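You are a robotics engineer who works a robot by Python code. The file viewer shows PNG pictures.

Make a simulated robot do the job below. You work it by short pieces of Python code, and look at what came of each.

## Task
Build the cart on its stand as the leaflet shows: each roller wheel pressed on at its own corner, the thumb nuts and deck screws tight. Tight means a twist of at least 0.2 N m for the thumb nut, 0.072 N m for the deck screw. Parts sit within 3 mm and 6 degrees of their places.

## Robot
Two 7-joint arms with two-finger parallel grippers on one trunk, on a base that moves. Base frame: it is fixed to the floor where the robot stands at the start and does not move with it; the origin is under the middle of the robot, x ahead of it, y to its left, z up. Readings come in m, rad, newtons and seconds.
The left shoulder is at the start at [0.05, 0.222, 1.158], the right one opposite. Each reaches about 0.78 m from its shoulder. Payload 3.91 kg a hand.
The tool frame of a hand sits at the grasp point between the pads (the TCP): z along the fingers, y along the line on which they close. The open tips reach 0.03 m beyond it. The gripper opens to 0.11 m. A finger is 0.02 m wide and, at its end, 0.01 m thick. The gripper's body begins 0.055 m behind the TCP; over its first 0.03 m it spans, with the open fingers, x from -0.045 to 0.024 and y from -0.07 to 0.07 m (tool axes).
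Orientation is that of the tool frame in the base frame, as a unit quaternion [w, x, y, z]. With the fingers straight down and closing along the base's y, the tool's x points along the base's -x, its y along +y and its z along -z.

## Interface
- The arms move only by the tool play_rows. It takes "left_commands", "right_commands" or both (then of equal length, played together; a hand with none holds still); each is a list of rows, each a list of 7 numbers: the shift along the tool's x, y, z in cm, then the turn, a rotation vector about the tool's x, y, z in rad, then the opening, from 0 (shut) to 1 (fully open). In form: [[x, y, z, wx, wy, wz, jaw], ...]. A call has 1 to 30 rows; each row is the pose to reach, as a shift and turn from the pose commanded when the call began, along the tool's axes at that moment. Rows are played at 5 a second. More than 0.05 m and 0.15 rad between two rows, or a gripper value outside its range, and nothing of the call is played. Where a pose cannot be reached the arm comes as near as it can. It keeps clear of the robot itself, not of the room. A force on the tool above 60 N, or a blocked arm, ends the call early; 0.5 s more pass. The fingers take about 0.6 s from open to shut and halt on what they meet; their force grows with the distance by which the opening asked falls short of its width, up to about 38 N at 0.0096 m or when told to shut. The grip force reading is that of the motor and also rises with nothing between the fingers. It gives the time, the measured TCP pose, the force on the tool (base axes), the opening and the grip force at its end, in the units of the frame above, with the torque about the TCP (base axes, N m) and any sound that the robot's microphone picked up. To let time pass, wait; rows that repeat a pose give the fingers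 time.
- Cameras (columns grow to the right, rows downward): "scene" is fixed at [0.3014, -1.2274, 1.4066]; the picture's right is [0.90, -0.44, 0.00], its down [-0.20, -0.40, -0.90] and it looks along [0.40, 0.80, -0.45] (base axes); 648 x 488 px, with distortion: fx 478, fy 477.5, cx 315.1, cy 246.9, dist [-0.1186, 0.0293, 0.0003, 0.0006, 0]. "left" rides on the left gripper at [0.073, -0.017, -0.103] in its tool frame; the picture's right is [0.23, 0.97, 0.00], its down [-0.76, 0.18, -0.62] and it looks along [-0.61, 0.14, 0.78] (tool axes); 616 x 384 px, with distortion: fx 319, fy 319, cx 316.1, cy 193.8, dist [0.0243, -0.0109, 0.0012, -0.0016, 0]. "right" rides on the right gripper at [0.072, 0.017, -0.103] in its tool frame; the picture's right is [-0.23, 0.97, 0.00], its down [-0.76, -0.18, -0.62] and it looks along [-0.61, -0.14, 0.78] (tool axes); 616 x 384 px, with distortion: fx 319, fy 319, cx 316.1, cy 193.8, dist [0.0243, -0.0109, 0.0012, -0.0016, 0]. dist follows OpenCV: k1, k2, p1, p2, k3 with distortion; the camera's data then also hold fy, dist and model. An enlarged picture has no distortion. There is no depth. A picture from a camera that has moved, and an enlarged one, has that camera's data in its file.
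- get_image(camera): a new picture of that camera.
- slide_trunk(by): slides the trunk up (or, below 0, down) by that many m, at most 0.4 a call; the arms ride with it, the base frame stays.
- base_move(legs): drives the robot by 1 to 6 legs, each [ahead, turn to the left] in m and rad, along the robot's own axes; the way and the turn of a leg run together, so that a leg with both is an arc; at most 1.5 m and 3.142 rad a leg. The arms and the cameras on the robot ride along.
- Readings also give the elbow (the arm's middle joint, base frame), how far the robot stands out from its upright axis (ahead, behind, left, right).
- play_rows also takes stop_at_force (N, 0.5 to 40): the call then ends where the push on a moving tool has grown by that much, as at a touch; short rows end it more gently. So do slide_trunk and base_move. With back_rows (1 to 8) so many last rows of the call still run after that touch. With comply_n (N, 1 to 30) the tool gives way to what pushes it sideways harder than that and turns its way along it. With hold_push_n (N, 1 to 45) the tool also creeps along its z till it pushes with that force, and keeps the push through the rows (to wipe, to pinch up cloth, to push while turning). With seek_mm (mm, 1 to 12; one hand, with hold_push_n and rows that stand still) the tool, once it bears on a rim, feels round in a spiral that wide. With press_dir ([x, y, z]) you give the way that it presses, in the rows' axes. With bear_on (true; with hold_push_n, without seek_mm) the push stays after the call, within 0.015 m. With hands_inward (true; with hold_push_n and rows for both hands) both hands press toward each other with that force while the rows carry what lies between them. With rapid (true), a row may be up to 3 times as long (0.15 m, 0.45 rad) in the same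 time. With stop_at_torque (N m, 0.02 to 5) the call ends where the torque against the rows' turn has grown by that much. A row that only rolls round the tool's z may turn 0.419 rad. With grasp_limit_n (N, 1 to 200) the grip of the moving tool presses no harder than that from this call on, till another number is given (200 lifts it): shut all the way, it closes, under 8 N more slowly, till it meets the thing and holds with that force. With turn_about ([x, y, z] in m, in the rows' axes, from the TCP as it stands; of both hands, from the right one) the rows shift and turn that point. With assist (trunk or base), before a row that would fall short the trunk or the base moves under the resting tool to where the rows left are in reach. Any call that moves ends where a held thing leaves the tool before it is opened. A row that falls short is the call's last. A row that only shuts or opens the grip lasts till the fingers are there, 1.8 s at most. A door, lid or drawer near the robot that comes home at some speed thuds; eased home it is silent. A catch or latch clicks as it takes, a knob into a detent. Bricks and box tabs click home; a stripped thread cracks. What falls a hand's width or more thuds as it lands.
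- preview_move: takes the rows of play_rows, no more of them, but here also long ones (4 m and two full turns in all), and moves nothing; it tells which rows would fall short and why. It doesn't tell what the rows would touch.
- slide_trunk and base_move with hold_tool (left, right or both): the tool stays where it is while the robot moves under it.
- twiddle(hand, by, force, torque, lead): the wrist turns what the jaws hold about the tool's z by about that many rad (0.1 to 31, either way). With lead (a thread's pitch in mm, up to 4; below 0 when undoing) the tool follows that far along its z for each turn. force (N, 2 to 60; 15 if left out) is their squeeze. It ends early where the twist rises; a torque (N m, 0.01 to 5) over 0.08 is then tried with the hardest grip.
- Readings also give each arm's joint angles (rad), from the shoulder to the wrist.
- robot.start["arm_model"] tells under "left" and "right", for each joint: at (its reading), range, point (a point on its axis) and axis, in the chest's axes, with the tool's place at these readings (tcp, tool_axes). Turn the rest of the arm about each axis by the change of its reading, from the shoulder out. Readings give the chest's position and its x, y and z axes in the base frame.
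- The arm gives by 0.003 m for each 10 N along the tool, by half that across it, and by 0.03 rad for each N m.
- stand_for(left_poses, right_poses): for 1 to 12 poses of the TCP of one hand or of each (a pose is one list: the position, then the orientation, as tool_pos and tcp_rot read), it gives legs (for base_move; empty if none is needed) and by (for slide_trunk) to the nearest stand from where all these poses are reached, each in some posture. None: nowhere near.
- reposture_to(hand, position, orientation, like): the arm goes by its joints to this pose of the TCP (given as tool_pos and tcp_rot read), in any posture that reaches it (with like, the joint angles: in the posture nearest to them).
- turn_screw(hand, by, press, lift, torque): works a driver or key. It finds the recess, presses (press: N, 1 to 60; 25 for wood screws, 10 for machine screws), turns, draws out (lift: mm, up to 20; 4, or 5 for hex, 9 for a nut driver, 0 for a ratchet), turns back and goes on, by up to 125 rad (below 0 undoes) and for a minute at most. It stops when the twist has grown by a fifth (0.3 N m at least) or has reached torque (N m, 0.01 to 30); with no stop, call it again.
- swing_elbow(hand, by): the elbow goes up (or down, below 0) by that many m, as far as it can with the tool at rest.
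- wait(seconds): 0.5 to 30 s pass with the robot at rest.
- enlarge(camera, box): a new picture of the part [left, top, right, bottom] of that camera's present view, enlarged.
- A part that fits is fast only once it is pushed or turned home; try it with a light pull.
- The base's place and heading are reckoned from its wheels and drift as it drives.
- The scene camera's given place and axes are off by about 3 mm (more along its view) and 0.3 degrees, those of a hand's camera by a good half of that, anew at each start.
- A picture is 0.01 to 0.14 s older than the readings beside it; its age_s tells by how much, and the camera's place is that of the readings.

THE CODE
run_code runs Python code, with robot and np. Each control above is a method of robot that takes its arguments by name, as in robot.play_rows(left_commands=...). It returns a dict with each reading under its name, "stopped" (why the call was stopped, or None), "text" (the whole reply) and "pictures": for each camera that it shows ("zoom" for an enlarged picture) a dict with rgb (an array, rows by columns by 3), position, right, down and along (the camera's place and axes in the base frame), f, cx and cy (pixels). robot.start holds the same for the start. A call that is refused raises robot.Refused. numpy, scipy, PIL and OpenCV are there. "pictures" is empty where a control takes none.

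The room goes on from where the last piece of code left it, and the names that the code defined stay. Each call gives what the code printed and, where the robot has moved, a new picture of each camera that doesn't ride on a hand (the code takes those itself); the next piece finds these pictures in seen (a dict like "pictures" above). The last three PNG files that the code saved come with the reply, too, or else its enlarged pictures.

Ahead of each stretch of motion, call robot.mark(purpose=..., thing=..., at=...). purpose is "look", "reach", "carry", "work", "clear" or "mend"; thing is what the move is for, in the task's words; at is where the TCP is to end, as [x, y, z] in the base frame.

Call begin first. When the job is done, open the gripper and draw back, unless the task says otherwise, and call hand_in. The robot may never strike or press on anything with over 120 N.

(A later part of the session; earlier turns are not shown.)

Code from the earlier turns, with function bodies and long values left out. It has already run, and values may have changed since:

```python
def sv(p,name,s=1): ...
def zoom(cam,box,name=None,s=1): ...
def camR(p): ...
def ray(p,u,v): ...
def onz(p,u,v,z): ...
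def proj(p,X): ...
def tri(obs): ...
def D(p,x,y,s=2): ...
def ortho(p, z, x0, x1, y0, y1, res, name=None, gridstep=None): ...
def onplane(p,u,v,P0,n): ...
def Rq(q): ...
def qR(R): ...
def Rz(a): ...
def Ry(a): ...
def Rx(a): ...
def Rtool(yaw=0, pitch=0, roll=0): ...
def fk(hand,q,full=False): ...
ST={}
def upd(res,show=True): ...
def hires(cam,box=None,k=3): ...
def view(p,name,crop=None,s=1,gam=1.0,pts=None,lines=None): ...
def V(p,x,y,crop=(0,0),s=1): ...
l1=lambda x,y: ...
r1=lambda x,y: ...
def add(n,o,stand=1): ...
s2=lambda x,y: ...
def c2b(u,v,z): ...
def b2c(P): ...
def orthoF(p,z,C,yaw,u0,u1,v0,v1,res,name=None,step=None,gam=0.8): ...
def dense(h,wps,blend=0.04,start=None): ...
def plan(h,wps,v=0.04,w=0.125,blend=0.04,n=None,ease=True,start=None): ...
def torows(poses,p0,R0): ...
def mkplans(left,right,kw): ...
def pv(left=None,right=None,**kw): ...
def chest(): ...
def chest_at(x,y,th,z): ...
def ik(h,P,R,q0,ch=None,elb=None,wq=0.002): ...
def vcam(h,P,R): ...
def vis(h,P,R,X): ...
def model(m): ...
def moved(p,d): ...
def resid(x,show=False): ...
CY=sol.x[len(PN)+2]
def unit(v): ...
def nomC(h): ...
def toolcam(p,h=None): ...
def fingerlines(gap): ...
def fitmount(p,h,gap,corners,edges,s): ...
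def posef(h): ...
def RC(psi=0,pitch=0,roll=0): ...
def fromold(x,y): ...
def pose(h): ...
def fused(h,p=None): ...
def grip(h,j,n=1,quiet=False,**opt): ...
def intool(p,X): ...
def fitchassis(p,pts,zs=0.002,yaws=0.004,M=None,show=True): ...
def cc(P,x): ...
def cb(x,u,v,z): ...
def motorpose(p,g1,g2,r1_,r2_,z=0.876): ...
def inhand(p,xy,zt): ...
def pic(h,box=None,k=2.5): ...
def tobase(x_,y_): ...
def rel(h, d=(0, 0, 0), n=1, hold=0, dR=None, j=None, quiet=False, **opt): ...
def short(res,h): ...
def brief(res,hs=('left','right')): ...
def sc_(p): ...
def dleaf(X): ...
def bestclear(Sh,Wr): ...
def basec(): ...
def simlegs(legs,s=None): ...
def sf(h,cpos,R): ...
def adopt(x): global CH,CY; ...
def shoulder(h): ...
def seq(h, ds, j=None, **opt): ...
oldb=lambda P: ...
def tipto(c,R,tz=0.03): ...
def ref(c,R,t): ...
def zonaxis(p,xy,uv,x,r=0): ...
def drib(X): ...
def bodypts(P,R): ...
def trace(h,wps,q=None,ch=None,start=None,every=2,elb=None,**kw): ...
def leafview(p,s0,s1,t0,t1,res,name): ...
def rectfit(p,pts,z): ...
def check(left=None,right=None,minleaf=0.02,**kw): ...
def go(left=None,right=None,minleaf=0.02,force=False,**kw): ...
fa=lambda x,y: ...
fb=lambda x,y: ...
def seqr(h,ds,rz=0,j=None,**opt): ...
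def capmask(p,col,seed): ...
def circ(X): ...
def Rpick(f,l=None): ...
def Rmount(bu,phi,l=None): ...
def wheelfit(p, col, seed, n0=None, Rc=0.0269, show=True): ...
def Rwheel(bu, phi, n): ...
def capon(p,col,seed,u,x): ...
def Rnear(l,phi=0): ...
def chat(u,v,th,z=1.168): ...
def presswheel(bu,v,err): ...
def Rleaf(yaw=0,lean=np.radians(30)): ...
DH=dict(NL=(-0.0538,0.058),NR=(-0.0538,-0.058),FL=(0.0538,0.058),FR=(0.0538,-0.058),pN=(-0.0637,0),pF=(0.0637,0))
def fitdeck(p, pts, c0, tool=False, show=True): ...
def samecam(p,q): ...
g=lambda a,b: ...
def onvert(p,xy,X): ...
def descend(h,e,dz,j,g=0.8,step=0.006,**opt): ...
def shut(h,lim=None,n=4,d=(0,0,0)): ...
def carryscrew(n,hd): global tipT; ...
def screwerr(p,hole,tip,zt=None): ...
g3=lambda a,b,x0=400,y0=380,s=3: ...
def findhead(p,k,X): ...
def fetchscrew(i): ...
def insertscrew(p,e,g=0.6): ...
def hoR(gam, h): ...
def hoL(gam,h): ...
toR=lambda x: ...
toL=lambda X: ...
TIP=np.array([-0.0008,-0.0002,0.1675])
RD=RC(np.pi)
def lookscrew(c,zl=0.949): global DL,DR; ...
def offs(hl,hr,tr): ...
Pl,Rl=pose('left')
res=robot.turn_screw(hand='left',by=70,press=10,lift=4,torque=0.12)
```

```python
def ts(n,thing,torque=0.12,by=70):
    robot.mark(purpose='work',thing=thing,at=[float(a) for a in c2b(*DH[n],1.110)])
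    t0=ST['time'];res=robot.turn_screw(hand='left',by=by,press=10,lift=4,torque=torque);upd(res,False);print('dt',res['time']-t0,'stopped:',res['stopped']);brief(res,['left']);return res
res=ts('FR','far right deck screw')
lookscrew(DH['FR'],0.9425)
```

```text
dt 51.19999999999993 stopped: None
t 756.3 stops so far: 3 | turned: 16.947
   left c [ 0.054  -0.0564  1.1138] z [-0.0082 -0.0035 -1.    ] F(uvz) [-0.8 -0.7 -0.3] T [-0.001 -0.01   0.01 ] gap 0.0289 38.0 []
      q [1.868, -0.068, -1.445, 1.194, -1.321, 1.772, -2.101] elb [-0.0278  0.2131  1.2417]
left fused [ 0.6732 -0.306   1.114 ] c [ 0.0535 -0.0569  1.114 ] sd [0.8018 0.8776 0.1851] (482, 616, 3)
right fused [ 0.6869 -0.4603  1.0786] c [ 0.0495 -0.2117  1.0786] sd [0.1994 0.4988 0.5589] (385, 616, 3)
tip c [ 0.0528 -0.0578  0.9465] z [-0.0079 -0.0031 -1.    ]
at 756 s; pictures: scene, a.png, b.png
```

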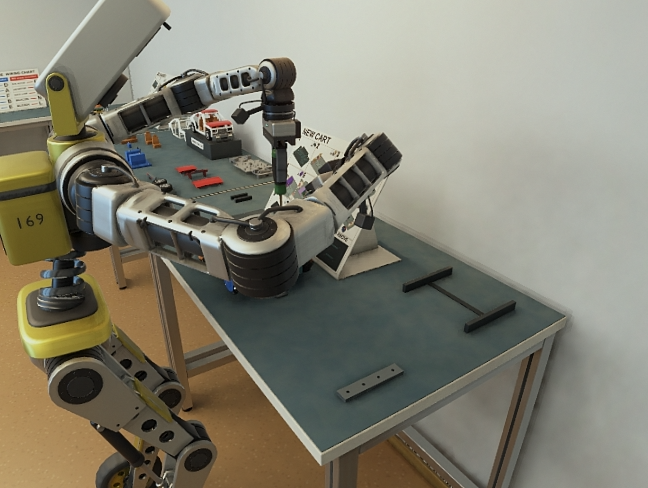

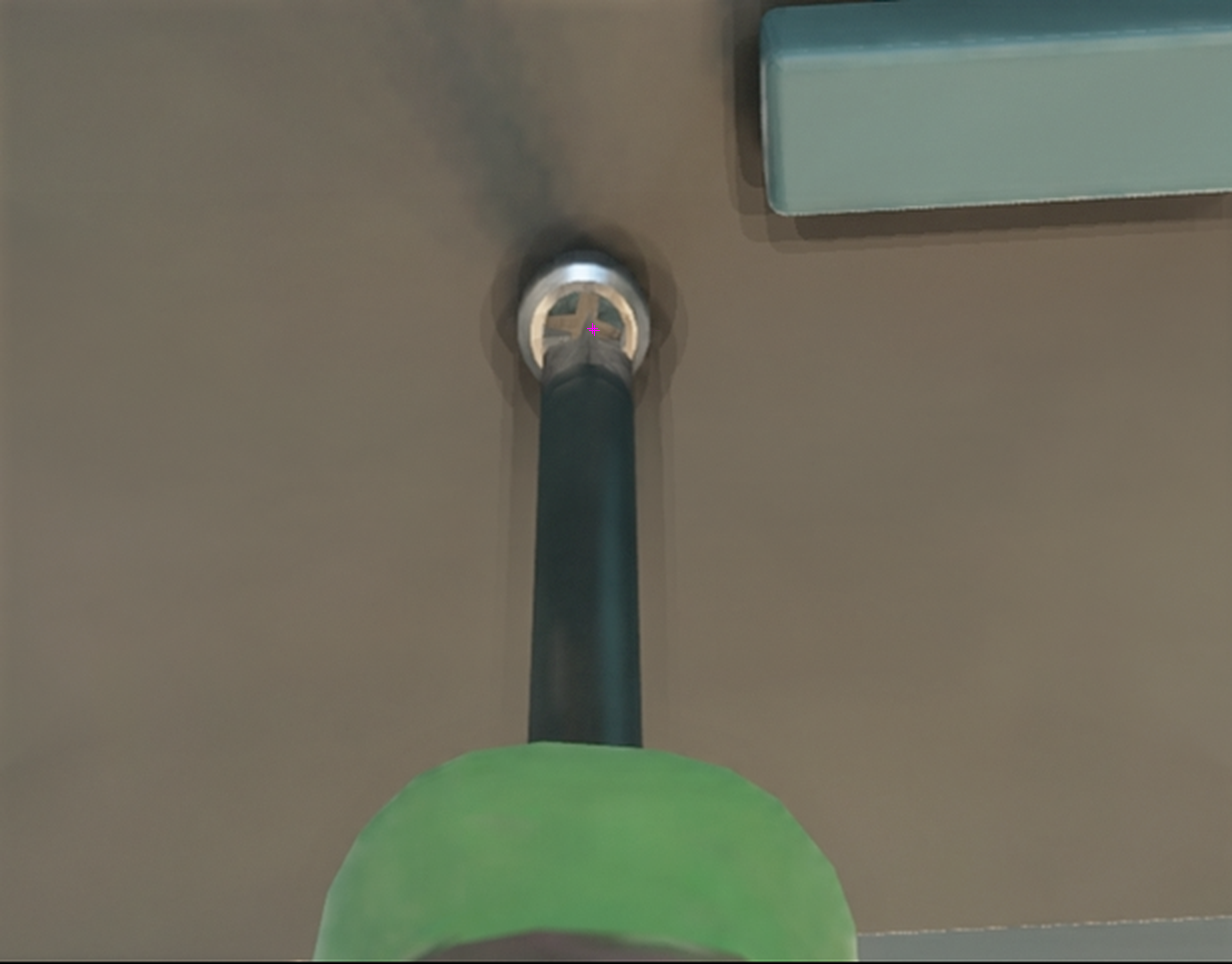

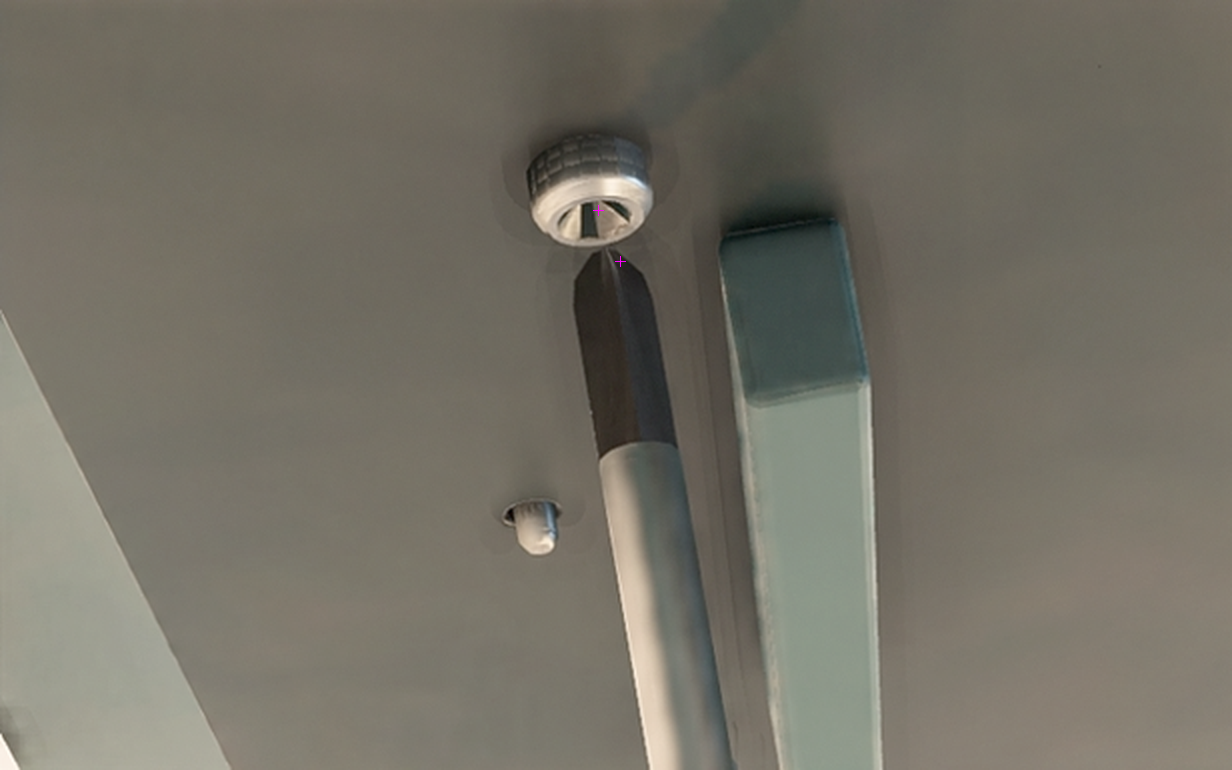

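```python
res=ts('FR','far right deck screw')
lookscrew(DH['FR'],0.9425)
```

```text
dt 8.700000000000045 stopped: the twist has grown
t 765.0 stops so far: 3 | turned: 2.915 | stopped: the twist has grown
   left c [ 0.054  -0.056   1.1078] z [-0.004  -0.0078 -1.    ] F(uvz) [-1.5  0.4  0.9] T [0.024 0.118 0.02 ] gap 0.0289 38.3 []
      q [1.843, -0.059, -1.433, 1.216, -1.347, 1.768, -2.039] elb [-0.0323  0.2132  1.2395]
left fused [ 0.6732 -0.3053  1.1084] c [ 0.0535 -0.0562  1.1084] sd [0.6558 0.7726 0.8792] (482, 616, 3)
right fused [ 0.6868 -0.4603  1.0789] c [ 0.0494 -0.2117  1.0789] sd [0.1422 0.7044 0.4643] (385, 616, 3)
tip c [ 0.0536 -0.0579  0.9409] z [-0.0038 -0.0077 -1.    ]
at 765 s; pictures: scene, a.png, b.png
```

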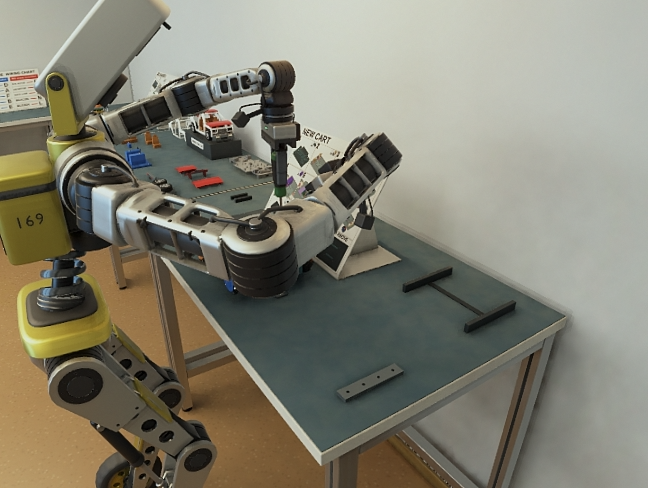

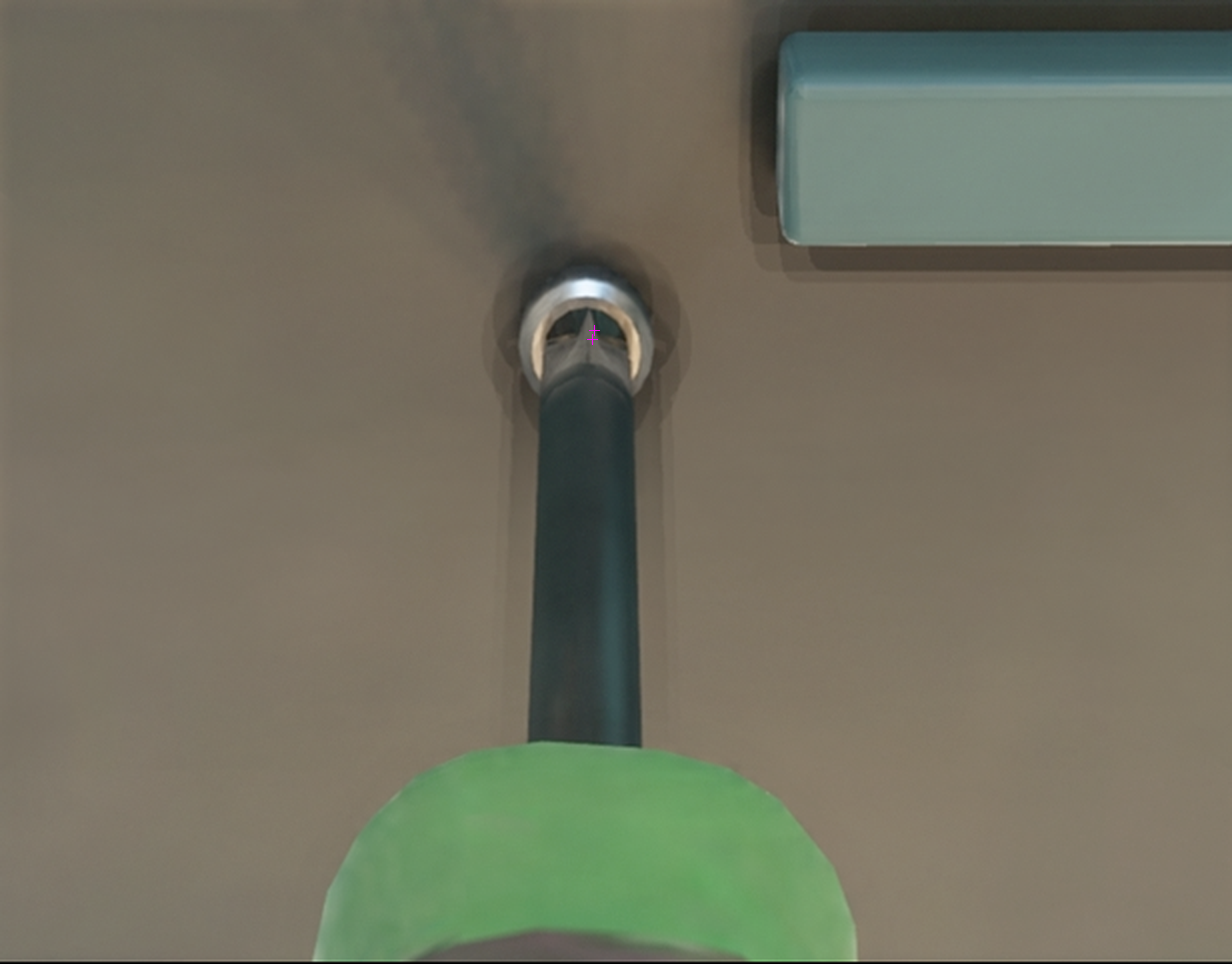

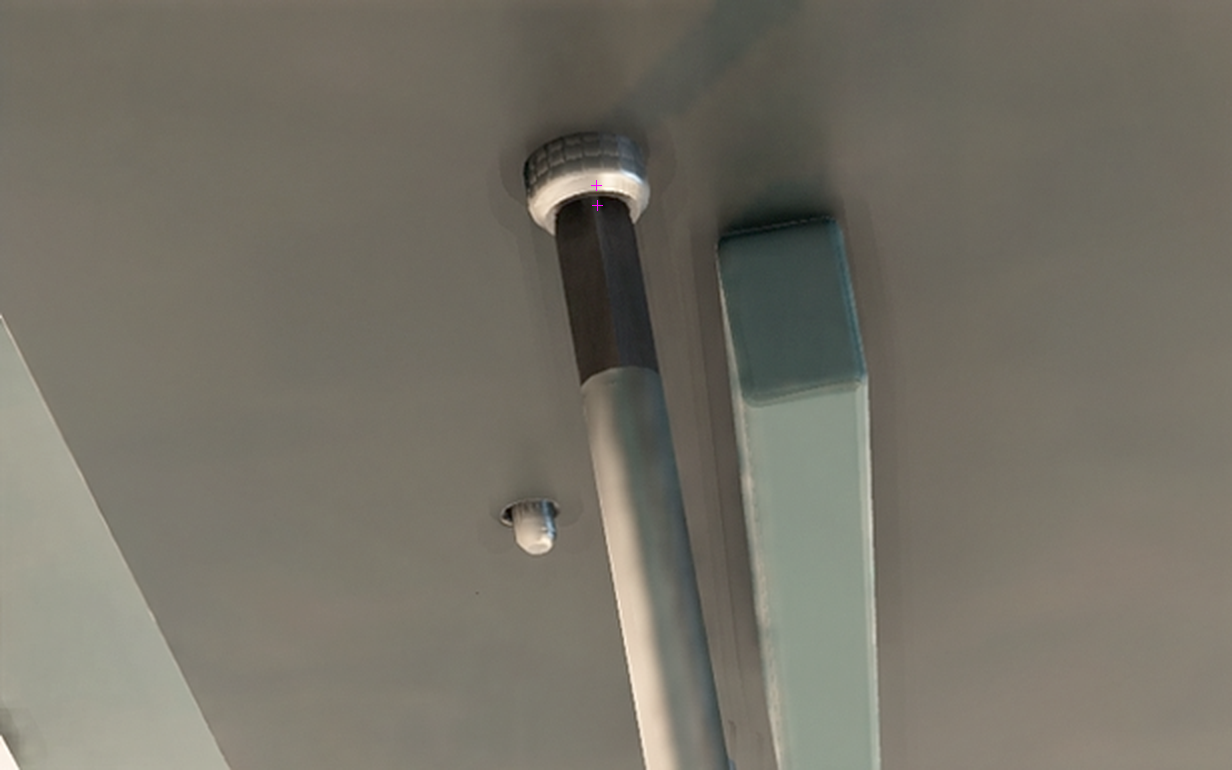

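```python
def psi_of(R):
    x=Rz(-CY)@R[:,0];return np.arctan2(-x[1],-x[0])
def nextscrew(n,thing,dxy=(0,0),psiT=np.pi,zend=0.9555,zc=0.966):
    P,R=pose('left');t0=b2c(P+R@TIP);ps=psi_of(R)
    if ps>psiT: ps-=2*np.pi
    tgt=np.array([DH[n][0]+dxy[0],DH[n][1]+dxy[1]])
    wp=[(P+[0,0,0.008],R,0)]
    for f,z in [(0.06,zc-0.006),(0.25,zc),(0.5,zc+0.002),(0.75,zc),(0.95,zc-0.004),(1.0,zend)]:
        g=min(1,0.04+f*0.97) if f<1 else 1
        Rk=RC(ps+(psiT-ps)*g);xy=t0[:2]+(tgt-t0[:2])*(3*f*f-2*f**3)
        wp.append((ref((xy[0],xy[1],z),Rk,TIP),Rk,0))
    print('psi',ps,'->',psiT)
    Pl_=plan('left',wp,v=0.012,w=0.145,blend=0.004)
    print(np.array([b2c(a+Rr_@TIP) for a,Rr_,_ in Pl_])[::3].round(4))
    trace('left',wp,every=8,v=0.012,w=0.145,blend=0.004)
    return wp
wp=nextscrew('FL','far left deck screw')
```

```text
psi -0.23606411374880493 -> 3.141592653589793
[[ 0.0536 -0.0579  0.9465]
 [ 0.0533 -0.058   0.9505]
 [ 0.0531 -0.0579  0.9526]
 [ 0.0529 -0.0576  0.9543]
 [ 0.053  -0.0573  0.9561]
 [ 0.0532 -0.0567  0.958 ]
 [ 0.0536 -0.0525  0.9615]
 [ 0.0536 -0.0405  0.9655]
 [ 0.0536 -0.0207  0.967 ]
 [ 0.0537  0.0004  0.9679]
 [ 0.0538  0.0213  0.9669]
 [ 0.0538  0.041   0.9656]
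 [ 0.0538  0.0526  0.9631]
 [ 0.0538  0.058   0.9555]]
0 [ 0.054 -0.056  1.114] q [ 1.85 -0.07 -1.43  1.2  -1.34  1.78 -2.07] err 0.000 elb [-0.03  0.21  1.24] leaf: fore 0.309 body 0.190 cam 0.337 rib 0.194 lowz 1.168 maxu 0.111
8 [ 0.054 -0.056  1.121] q [ 1.83  0.02 -1.4   1.3  -1.33  1.77 -3.  ] err 0.063 elb [-0.03  0.24  1.23] leaf: fore 0.310 body 0.189 cam 0.299 rib 0.186 lowz 1.176 maxu 0.113
16 [ 0.054 -0.056  1.126] q [ 1.8  -0.08 -1.19  1.73 -1.47  2.01 -3.  ] err 0.296 elb [-0.03  0.21  1.23] leaf: fore 0.347 body 0.201 cam 0.226 rib 0.197 lowz 1.181 maxu 0.103
24 [ 0.054 -0.02   1.134] q [ 1.66  0.04 -1.11  1.66 -1.55  2.01 -3.  ] err 0.149 elb [-0.02  0.25  1.19] leaf: fore 0.319 body 0.200 cam 0.273 rib 0.207 lowz 1.189 maxu 0.111
32 [0.053 0.036 1.134] q [ 1.71  0.18 -1.17  1.47 -1.47  2.01 -2.54] err 0.000 elb [-0.02  0.29  1.2 ] leaf: fore 0.323 body 0.193 cam 0.342 rib 0.224 lowz 1.189 maxu 0.122
39 [0.053 0.058 1.123] q [ 1.7   0.26 -1.2   1.55 -1.45  1.98 -1.67] err 0.000 elb [-0.02  0.31  1.2 ] leaf: fore 0.319 body 0.202 cam 0.342 rib 0.215 lowz 1.178 maxu 0.104
at 765 s; pictures: none, as the robot has not moved
```

```python
P,R=pose('left');print((Rz(-CY)@R).round(3));print((Rz(-CY)@RC(-0.236)).round(3));print((Rz(-CY)@RC(np.pi)).round(3))
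for w_ in wp: print(psi_of(w_[1]))
```

```text
[[-0.972  0.234 -0.004]
 [ 0.234  0.972 -0.008]
 [ 0.002 -0.008 -1.   ]]
[[ 0.993 -0.122  0.   ]
 [-0.122 -0.993  0.   ]
 [ 0.     0.    -1.   ]]
[[-0.994 -0.114  0.   ]
 [-0.114  0.994  0.   ]
 [ 0.     0.    -1.   ]]
-0.23606411374880493
-2.932073213376019
-2.3095710711555153
-1.4904893050759052
-0.6714075389962949
-0.016142126132607144
0.11389765940992877
at 765 s; pictures: none, as the robot has not moved
```

```python
RDRV=RD.copy();RD=np.diag([-1.,1,-1])
print((Rz(-CY)@RC(np.pi)).round(3), np.abs(RC(np.pi)-RDRV).max())
# which globals do the helpers use?
import types
mine={'p','ps','r','A','n','P','R','z','X','e','p1','p2','wr','wl','P0','R0','c0','PP','a','b','nk','w','ax','axl','dl','zt','xt','d','rows','tg','TIP','DL','DR','wp','Gc','o','Y','nm','xy','tip','butt','bl','pr','pl','Pr','Rr','Pl','Rl','Bw','x','y','ts','offs','sdd','toR','toL','f','res'}
def names(co):
    s=set(co.co_names)
    for c in co.co_consts:
        if isinstance(c,types.CodeType): s|=names(c)
    return s
for k,v in list(globals().items()):
    if isinstance(v,types.FunctionType) and v.__globals__ is globals():
        u=names(v.__code__)&mine
        if u: print(k,u)
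wp=nextscrew('FL','far left deck screw')
```

```text
[[ 1. -0.  0.]
 [-0. -1.  0.]
 [ 0.  0. -1.]] 0.0
fitmount {'x'}
fitchassis {'x'}
circ {'x'}
wheelfit {'x'}
fitdeck {'x'}
toR {'Pr', 'Rr', 'Rl', 'Pl'}
toL {'Rl', 'Pl'}
lookscrew {'DR', 'TIP', 'DL'}
offs {'DR', 'TIP', 'DL'}
nextscrew {'TIP'}
psi -0.23606411374880493 -> 3.141592653589793
[[ 0.0536 -0.0578  0.9473]
 [ 0.0536 -0.054   0.9608]
 [ 0.0537 -0.0427  0.9649]
 [ 0.0537 -0.0246  0.9668]
 [ 0.0537 -0.0042  0.9678]
 [ 0.0537  0.0162  0.9672]
 [ 0.0538  0.0366  0.9662]
 [ 0.0538  0.0492  0.9639]
 [ 0.0538  0.0577  0.9579]]
0 [ 0.053 -0.056  1.115] q [ 1.86 -0.07 -1.43  1.2  -1.34  1.78 -2.04] err 0.000 elb [-0.03  0.21  1.24] leaf: fore 0.310 body 0.192 cam 0.338 rib 0.195 lowz 1.169 maxu 0.110
8 [ 0.053 -0.032  1.134] q [ 1.94  0.01 -1.48  1.26 -1.25  1.77 -0.94] err 0.000 elb [-0.04  0.24  1.26] leaf: fore 0.324 body 0.190 cam 0.307 rib 0.194 lowz 1.189 maxu 0.122
16 [0.054 0.022 1.134] q [ 2.01  0.19 -1.58  1.43 -1.15  1.7   0.15] err 0.000 elb [-0.04  0.29  1.28] leaf: fore 0.325 body 0.202 cam 0.235 rib 0.221 lowz 1.189 maxu 0.111
24 [0.055 0.057 1.125] q [ 2.1   0.3  -1.73  1.53 -1.07  1.6   1.17] err 0.000 elb [-0.06  0.32  1.3 ] leaf: fore 0.320 body 0.226 cam 0.209 rib 0.230 lowz 1.180 maxu 0.095
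25 [0.055 0.058 1.123] q [ 2.1   0.3  -1.74  1.54 -1.06  1.59  1.22] err 0.000 elb [-0.06  0.32  1.3 ] leaf: fore 0.319 body 0.224 cam 0.208 rib 0.230 lowz 1.178 maxu 0.095
at 765 s; pictures: none, as the robot has not moved
```

```python
robot.mark(purpose='carry',thing='screwdriver to the far left deck screw',at=[float(a) for a in wp[-1][0]])
res=go(left=wp,v=0.012,w=0.145,blend=0.004)
lookscrew(DH['FL'],0.9475)
```

```text
left end c [0.0546 0.0578 1.123 ] box [ 0.053 -0.056  1.115] [0.055 0.058 1.135] leaf min 0.190 (row 7) lowest 1.085 26 rows
left hand would fall short: row 24, 25, 26 (row 24: joint 6, 7 at its end (1 is at the shoulder); short by 0.002 m and 2.077 rad; another posture of the arm reaches the last pose; with assist the robot looks for a place from which the rows are in reach)
Traceback (most recent call last):
  File "code251", line 2, in <module>
    res=go(left=wp,v=0.012,w=0.145,blend=0.004)
  File "code130", line 17, in go
    if not check(left,right,minleaf,**kw) and not force: raise RuntimeError('path check failed')
                                                         ^^^^^^^^^^^^^^^^^^^^^^^^^^^^^^^^^^^^^^^
RuntimeError: path check failed
at 765 s; pictures: scene
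```

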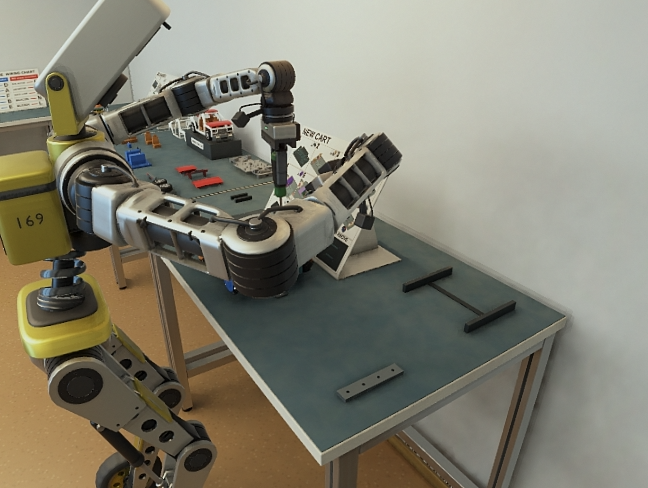

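```python
wp=nextscrew('FL','far left deck screw',psiT=psi_of(pose('left')[1])+3.0)
robot.mark(purpose='carry',thing='screwdriver to the far left deck screw',at=[float(a) for a in wp[-1][0]])
res=go(left=wp,v=0.012,w=0.145,blend=0.004)
lookscrew(DH['FL'],0.9475)
```

```text
psi -0.23606411374880493 -> 2.763935886251195
[[ 0.0536 -0.0578  0.9474]
 [ 0.0536 -0.0525  0.9615]
 [ 0.0537 -0.0388  0.9659]
 [ 0.0537 -0.0159  0.9672]
 [ 0.0537  0.0074  0.9676]
 [ 0.0538  0.0307  0.9665]
 [ 0.0538  0.0476  0.9642]
 [ 0.0538  0.0576  0.9583]]
0 [ 0.053 -0.056  1.115] q [ 1.86 -0.07 -1.43  1.2  -1.34  1.78 -2.04] err 0.000 elb [-0.03  0.21  1.24] leaf: fore 0.310 body 0.192 cam 0.338 rib 0.195 lowz 1.169 maxu 0.110
8 [ 0.053 -0.024  1.134] q [ 1.94  0.04 -1.48  1.28 -1.24  1.77 -0.92] err 0.000 elb [-0.04  0.24  1.26] leaf: fore 0.324 body 0.191 cam 0.306 rib 0.197 lowz 1.189 maxu 0.122
16 [0.054 0.037 1.134] q [ 2.01  0.24 -1.59  1.47 -1.15  1.7   0.17] err 0.000 elb [-0.05  0.3   1.28] leaf: fore 0.325 body 0.202 cam 0.234 rib 0.229 lowz 1.189 maxu 0.111
22 [0.054 0.058 1.123] q [ 2.07  0.3  -1.69  1.54 -1.1   1.62  0.86] err 0.000 elb [-0.06  0.32  1.29] leaf: fore 0.319 body 0.212 cam 0.207 rib 0.220 lowz 1.178 maxu 0.096
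left end c [0.0545 0.0575 1.123 ] box [ 0.053 -0.056  1.115] [0.054 0.058 1.135] leaf min 0.190 (row 7) lowest 1.085 23 rows
t 769.9 stops so far: 3
   left c [0.0556 0.0578 1.1219] z [ 0.0018 -0.0015 -1.    ] F(uvz) [-0.1 -0.3 -0.7] T [-0.02   0.002  0.   ] gap 0.0289 37.9 []
      q [2.054, 0.307, -1.676, 1.539, -1.112, 1.63, 0.864] elb [-0.0519  0.3248  1.2844]
left fused [ 0.6617 -0.1921  1.1224] c [0.0549 0.0576 1.1224] sd [0.8998 0.507  0.8024] (482, 616, 3)
right fused [ 0.6868 -0.4601  1.0787] c [ 0.0494 -0.2115  1.0787] sd [0.1472 0.652  0.4643] (385, 616, 3)
tip c [0.0545 0.0578 0.9549] z [ 0.0017 -0.0015 -1.    ]
at 770 s; pictures: scene, a.png, b.png
```

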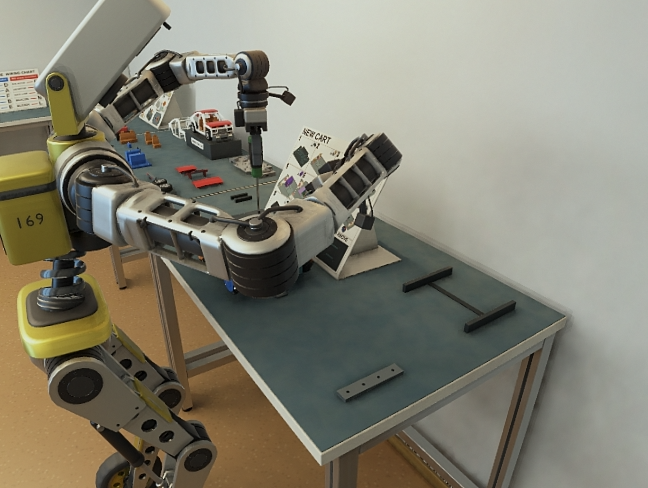

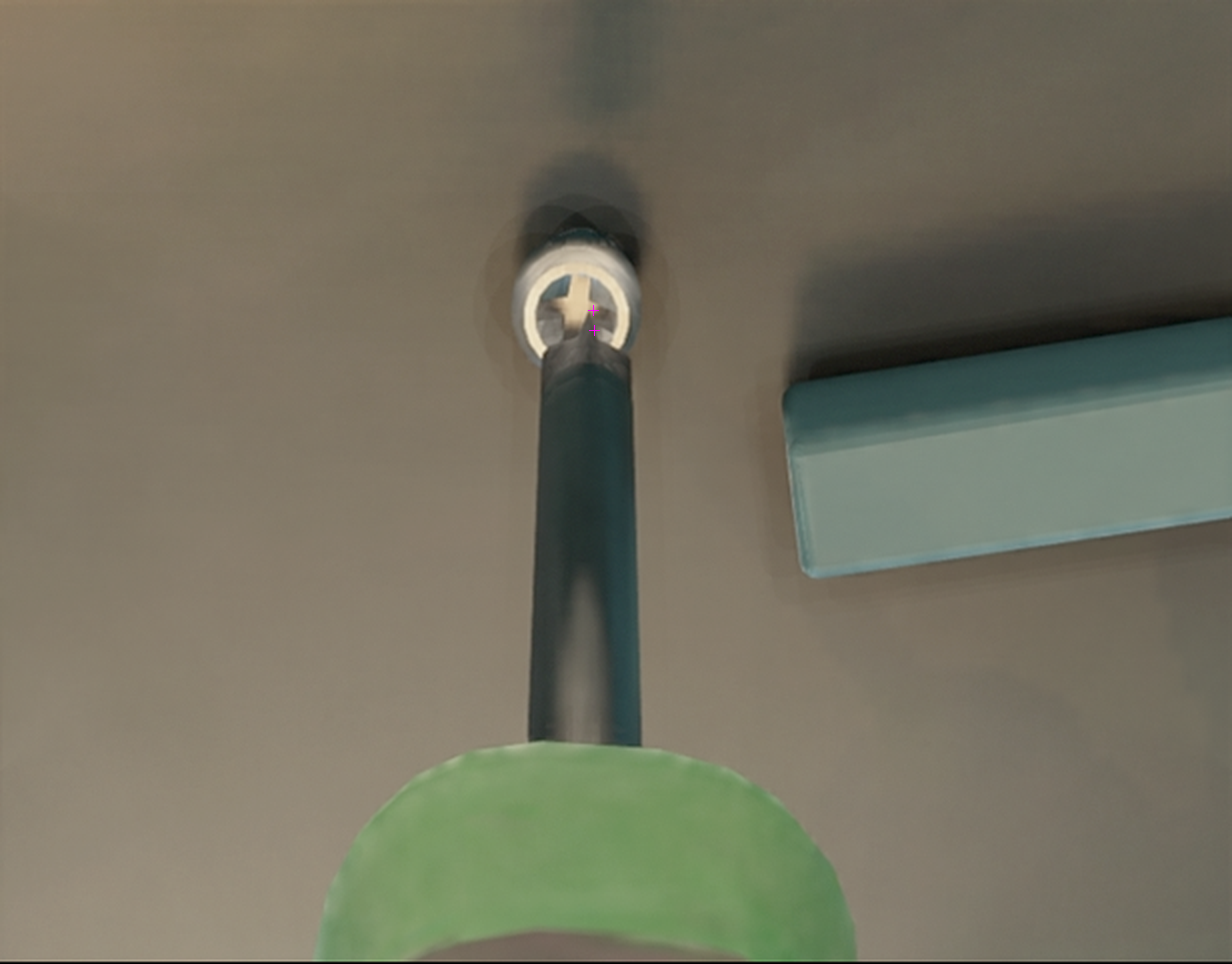

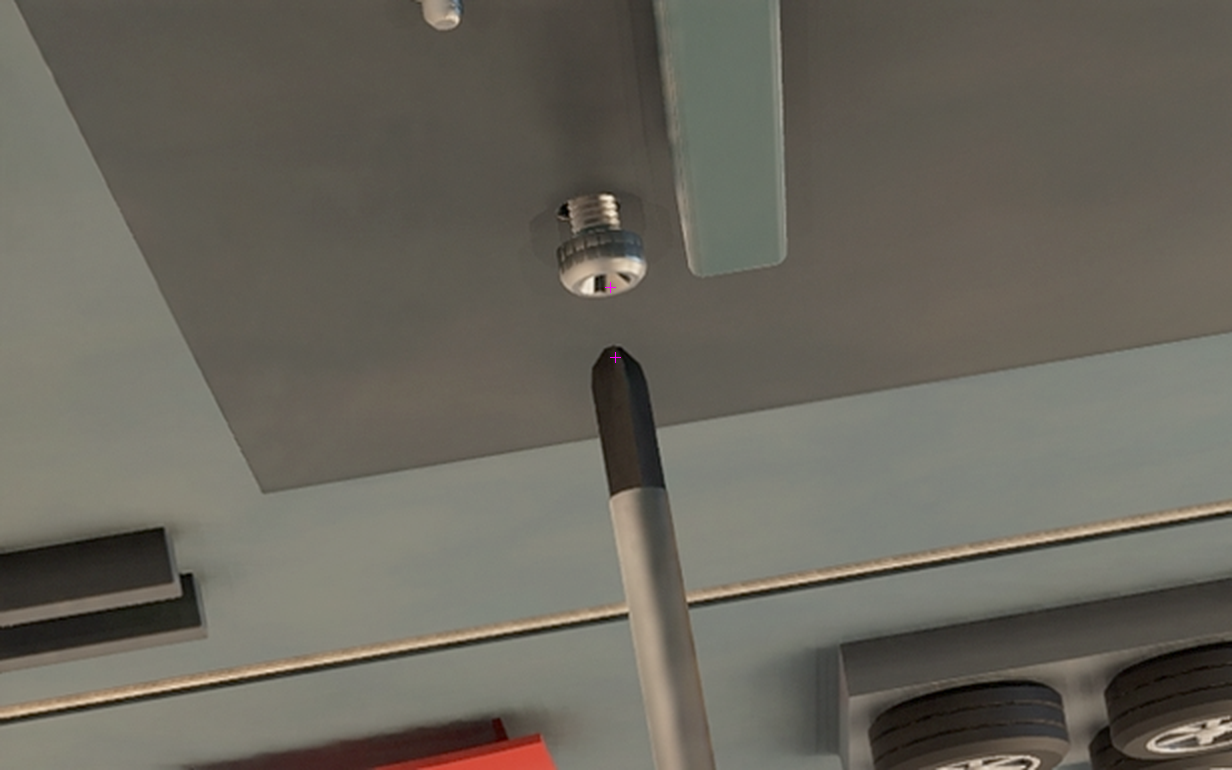

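```python
TIP=TIP+[-0.0001,-0.0004,0]
d=offs((577,315),(604,282),(614,346))
if np.hypot(d[0],d[1])<0.0016 and -0.0098<d[2]<-0.003:
    res=ts('FL','far left deck screw');lookscrew(DH['FL'],0.9455)
```

```text
head [0.0539 0.0592 0.9465] [0.46, 0.46] tip [0.0543 0.0583 0.9536] [0.11, 0.11] head-tip mm [-0.5  0.9 -7.1]
left only [-0.8  0.9 -7.1]
dt 55.30000000000007 stopped: None
t 825.2 stops so far: 3 | turned: 8.43
   left c [0.0544 0.0581 1.1163] z [-0.0028  0.0013 -1.    ] F(uvz) [-0.3  0.5 -1.3] T [-0.02   0.002  0.   ] gap 0.0289 37.9 []
      q [1.822, 0.307, -1.389, 1.56, -1.325, 1.827, -2.339] elb [-0.0338  0.3225  1.2305]
left fused [ 0.6604 -0.1914  1.1168] c [0.0537 0.0584 1.1168] sd [1.0202 0.4168 0.7307] (482, 616, 3)
right fused [ 0.6872 -0.4607  1.0788] c [ 0.0498 -0.2122  1.0788] sd [0.4584 0.2896 0.4334] (385, 616, 3)
tip c [0.0538 0.0577 0.9493] z [-0.0022  0.0014 -1.    ]
at 825 s; pictures: scene, a.png, b.png
```

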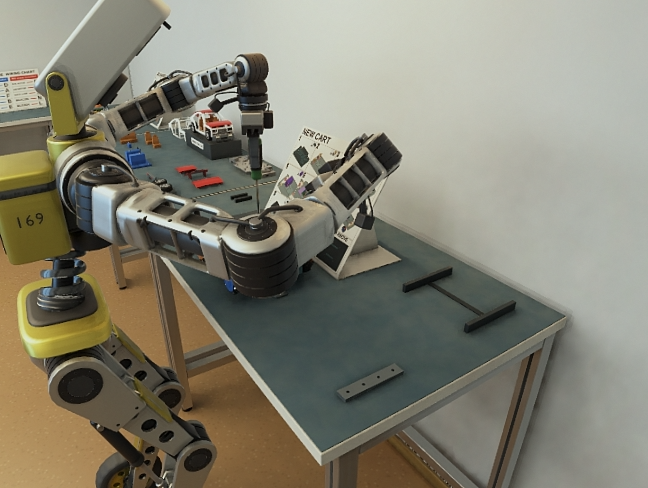

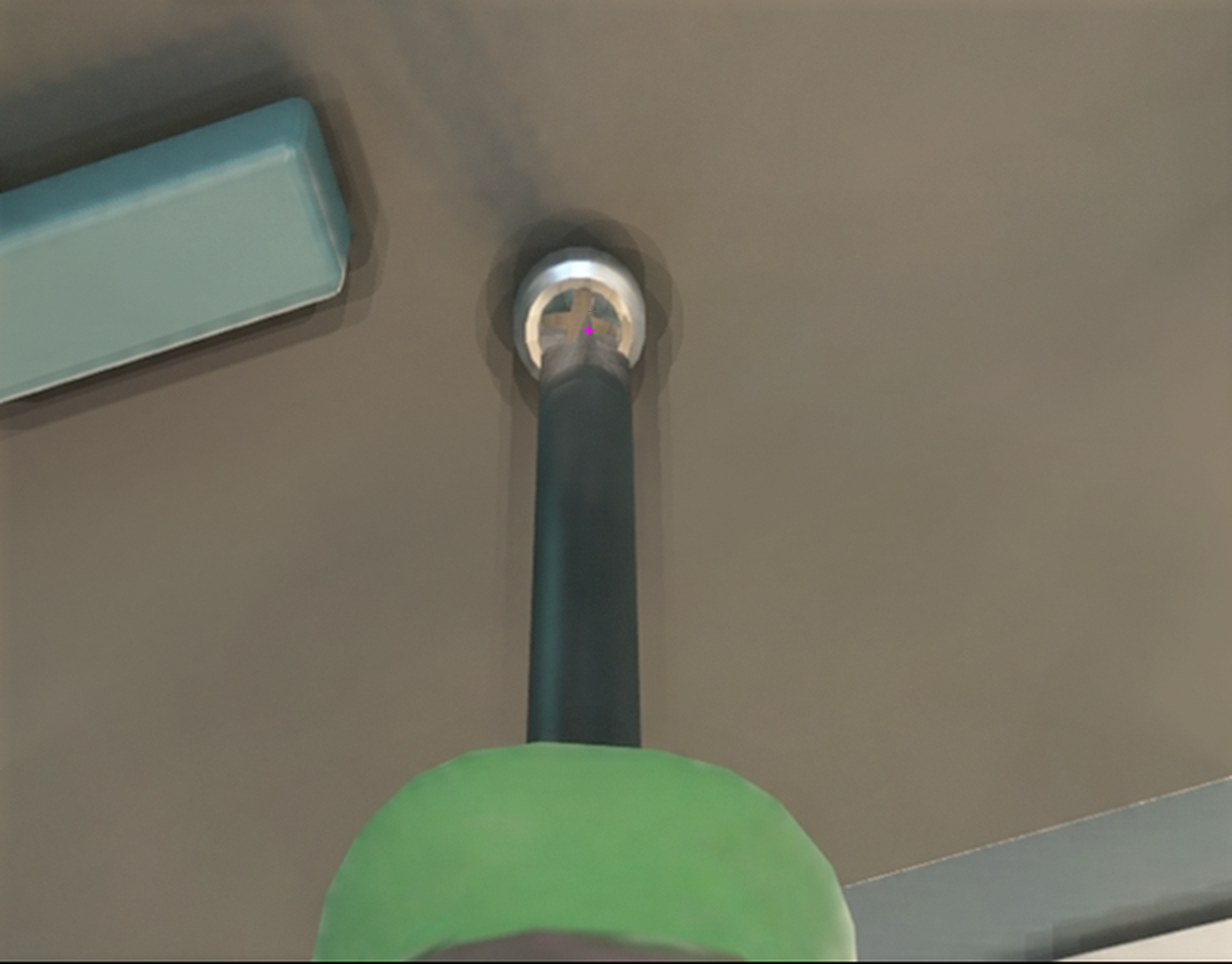

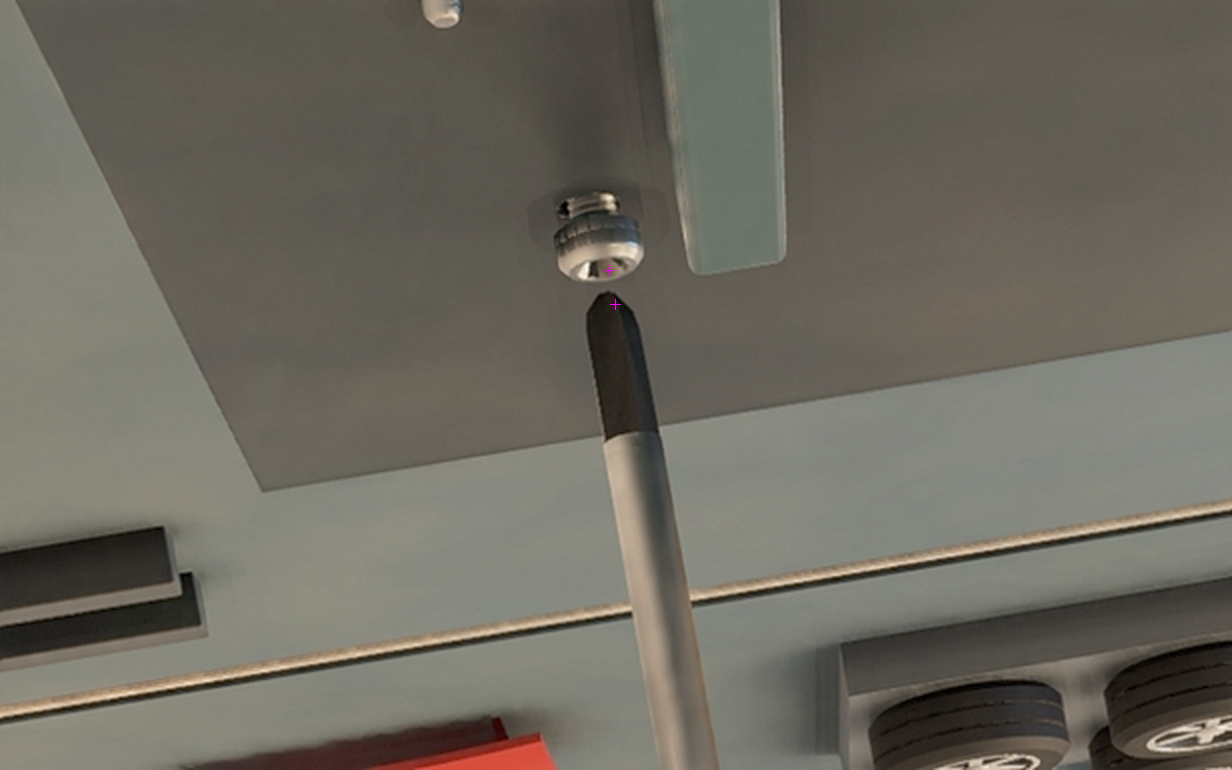

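```python
res=ts('FL','far left deck screw');lookscrew(DH['FL'],0.9435)
```

```text
dt 47.89999999999998 stopped: None
t 873.1 stops so far: 3 | turned: 17.453
   left c [0.0543 0.0565 1.1139] z [-0.0047  0.0072 -1.    ] F(uvz) [ 0.1 -0.3 -1.1] T [ 0.01  -0.001 -0.03 ] gap 0.0289 38.4 []
      q [1.829, 0.3, -1.401, 1.552, -1.318, 1.822, -2.068] elb [-0.0315  0.3198  1.2301]
left fused [ 0.6609 -0.1931  1.1143] c [0.054  0.0567 1.1143] sd [0.4697 0.3098 0.5375] (482, 616, 3)
right fused [ 0.6871 -0.4607  1.079 ] c [ 0.0496 -0.2122  1.079 ] sd [0.233  0.1843 0.4262] (385, 616, 3)
tip c [0.0539 0.0571 0.9468] z [-0.005   0.0073 -1.    ]
at 873 s; pictures: scene, a.png, b.png
```

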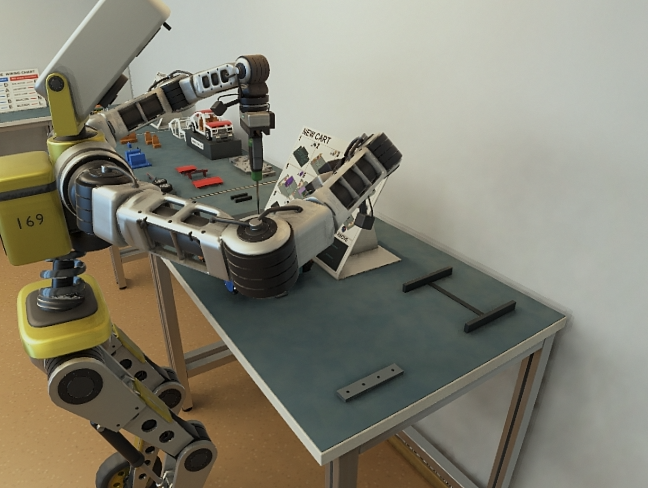

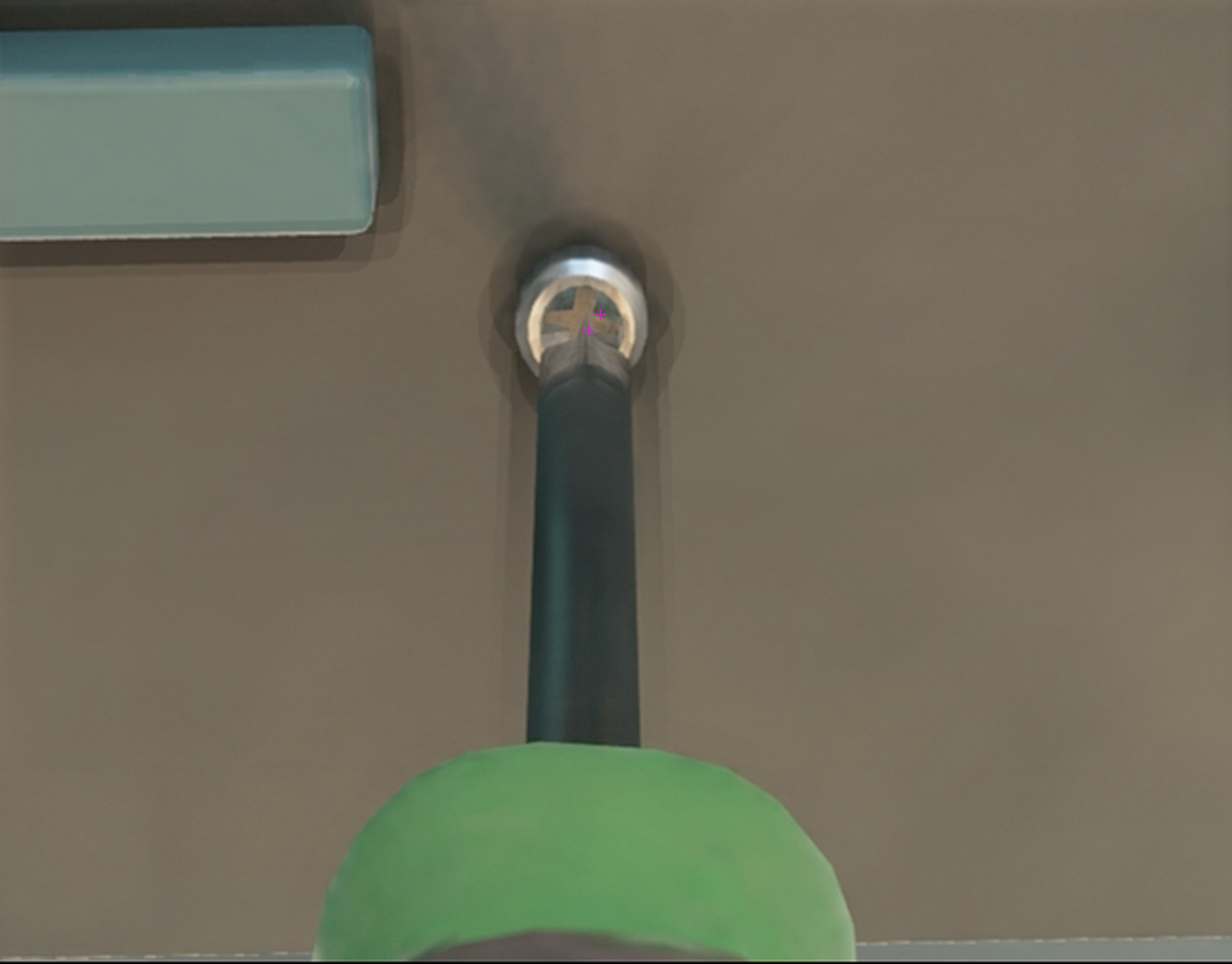

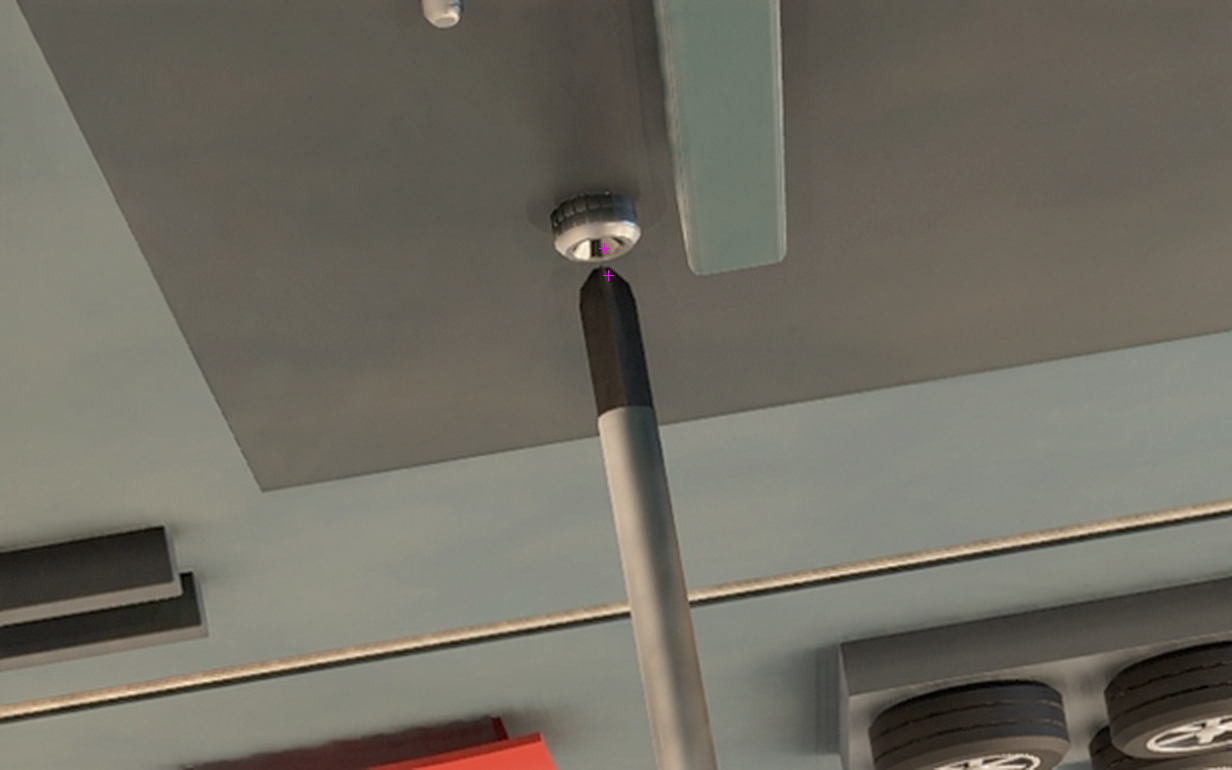

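```python
res=ts('FL','far left deck screw');lookscrew(DH['FL'],0.9428)
```

```text
dt 9.799999999999955 stopped: the twist has grown
t 882.9 stops so far: 3 | turned: 3.595 | stopped: the twist has grown
   left c [0.0528 0.0578 1.108 ] z [ 0.0031 -0.0031 -1.    ] F(uvz) [ 0.   0.  -0.2] T [0.   0.   0.03] gap 0.0289 37.9 []
      q [1.883, 0.321, -1.485, 1.578, -1.271, 1.744, -1.082] elb [-0.0366  0.3263  1.2448]
left fused [ 0.6592 -0.192   1.1087] c [0.0525 0.0579 1.1087] sd [0.5544 0.4536 1.0598] (482, 616, 3)
right fused [ 0.6867 -0.4608  1.0786] c [ 0.0492 -0.2122  1.0786] sd [0.3038 0.1491 0.5349] (385, 616, 3)
tip c [0.0541 0.0577 0.9412] z [ 0.0033 -0.0027 -1.    ]
at 883 s; pictures: scene, a.png, b.png
```

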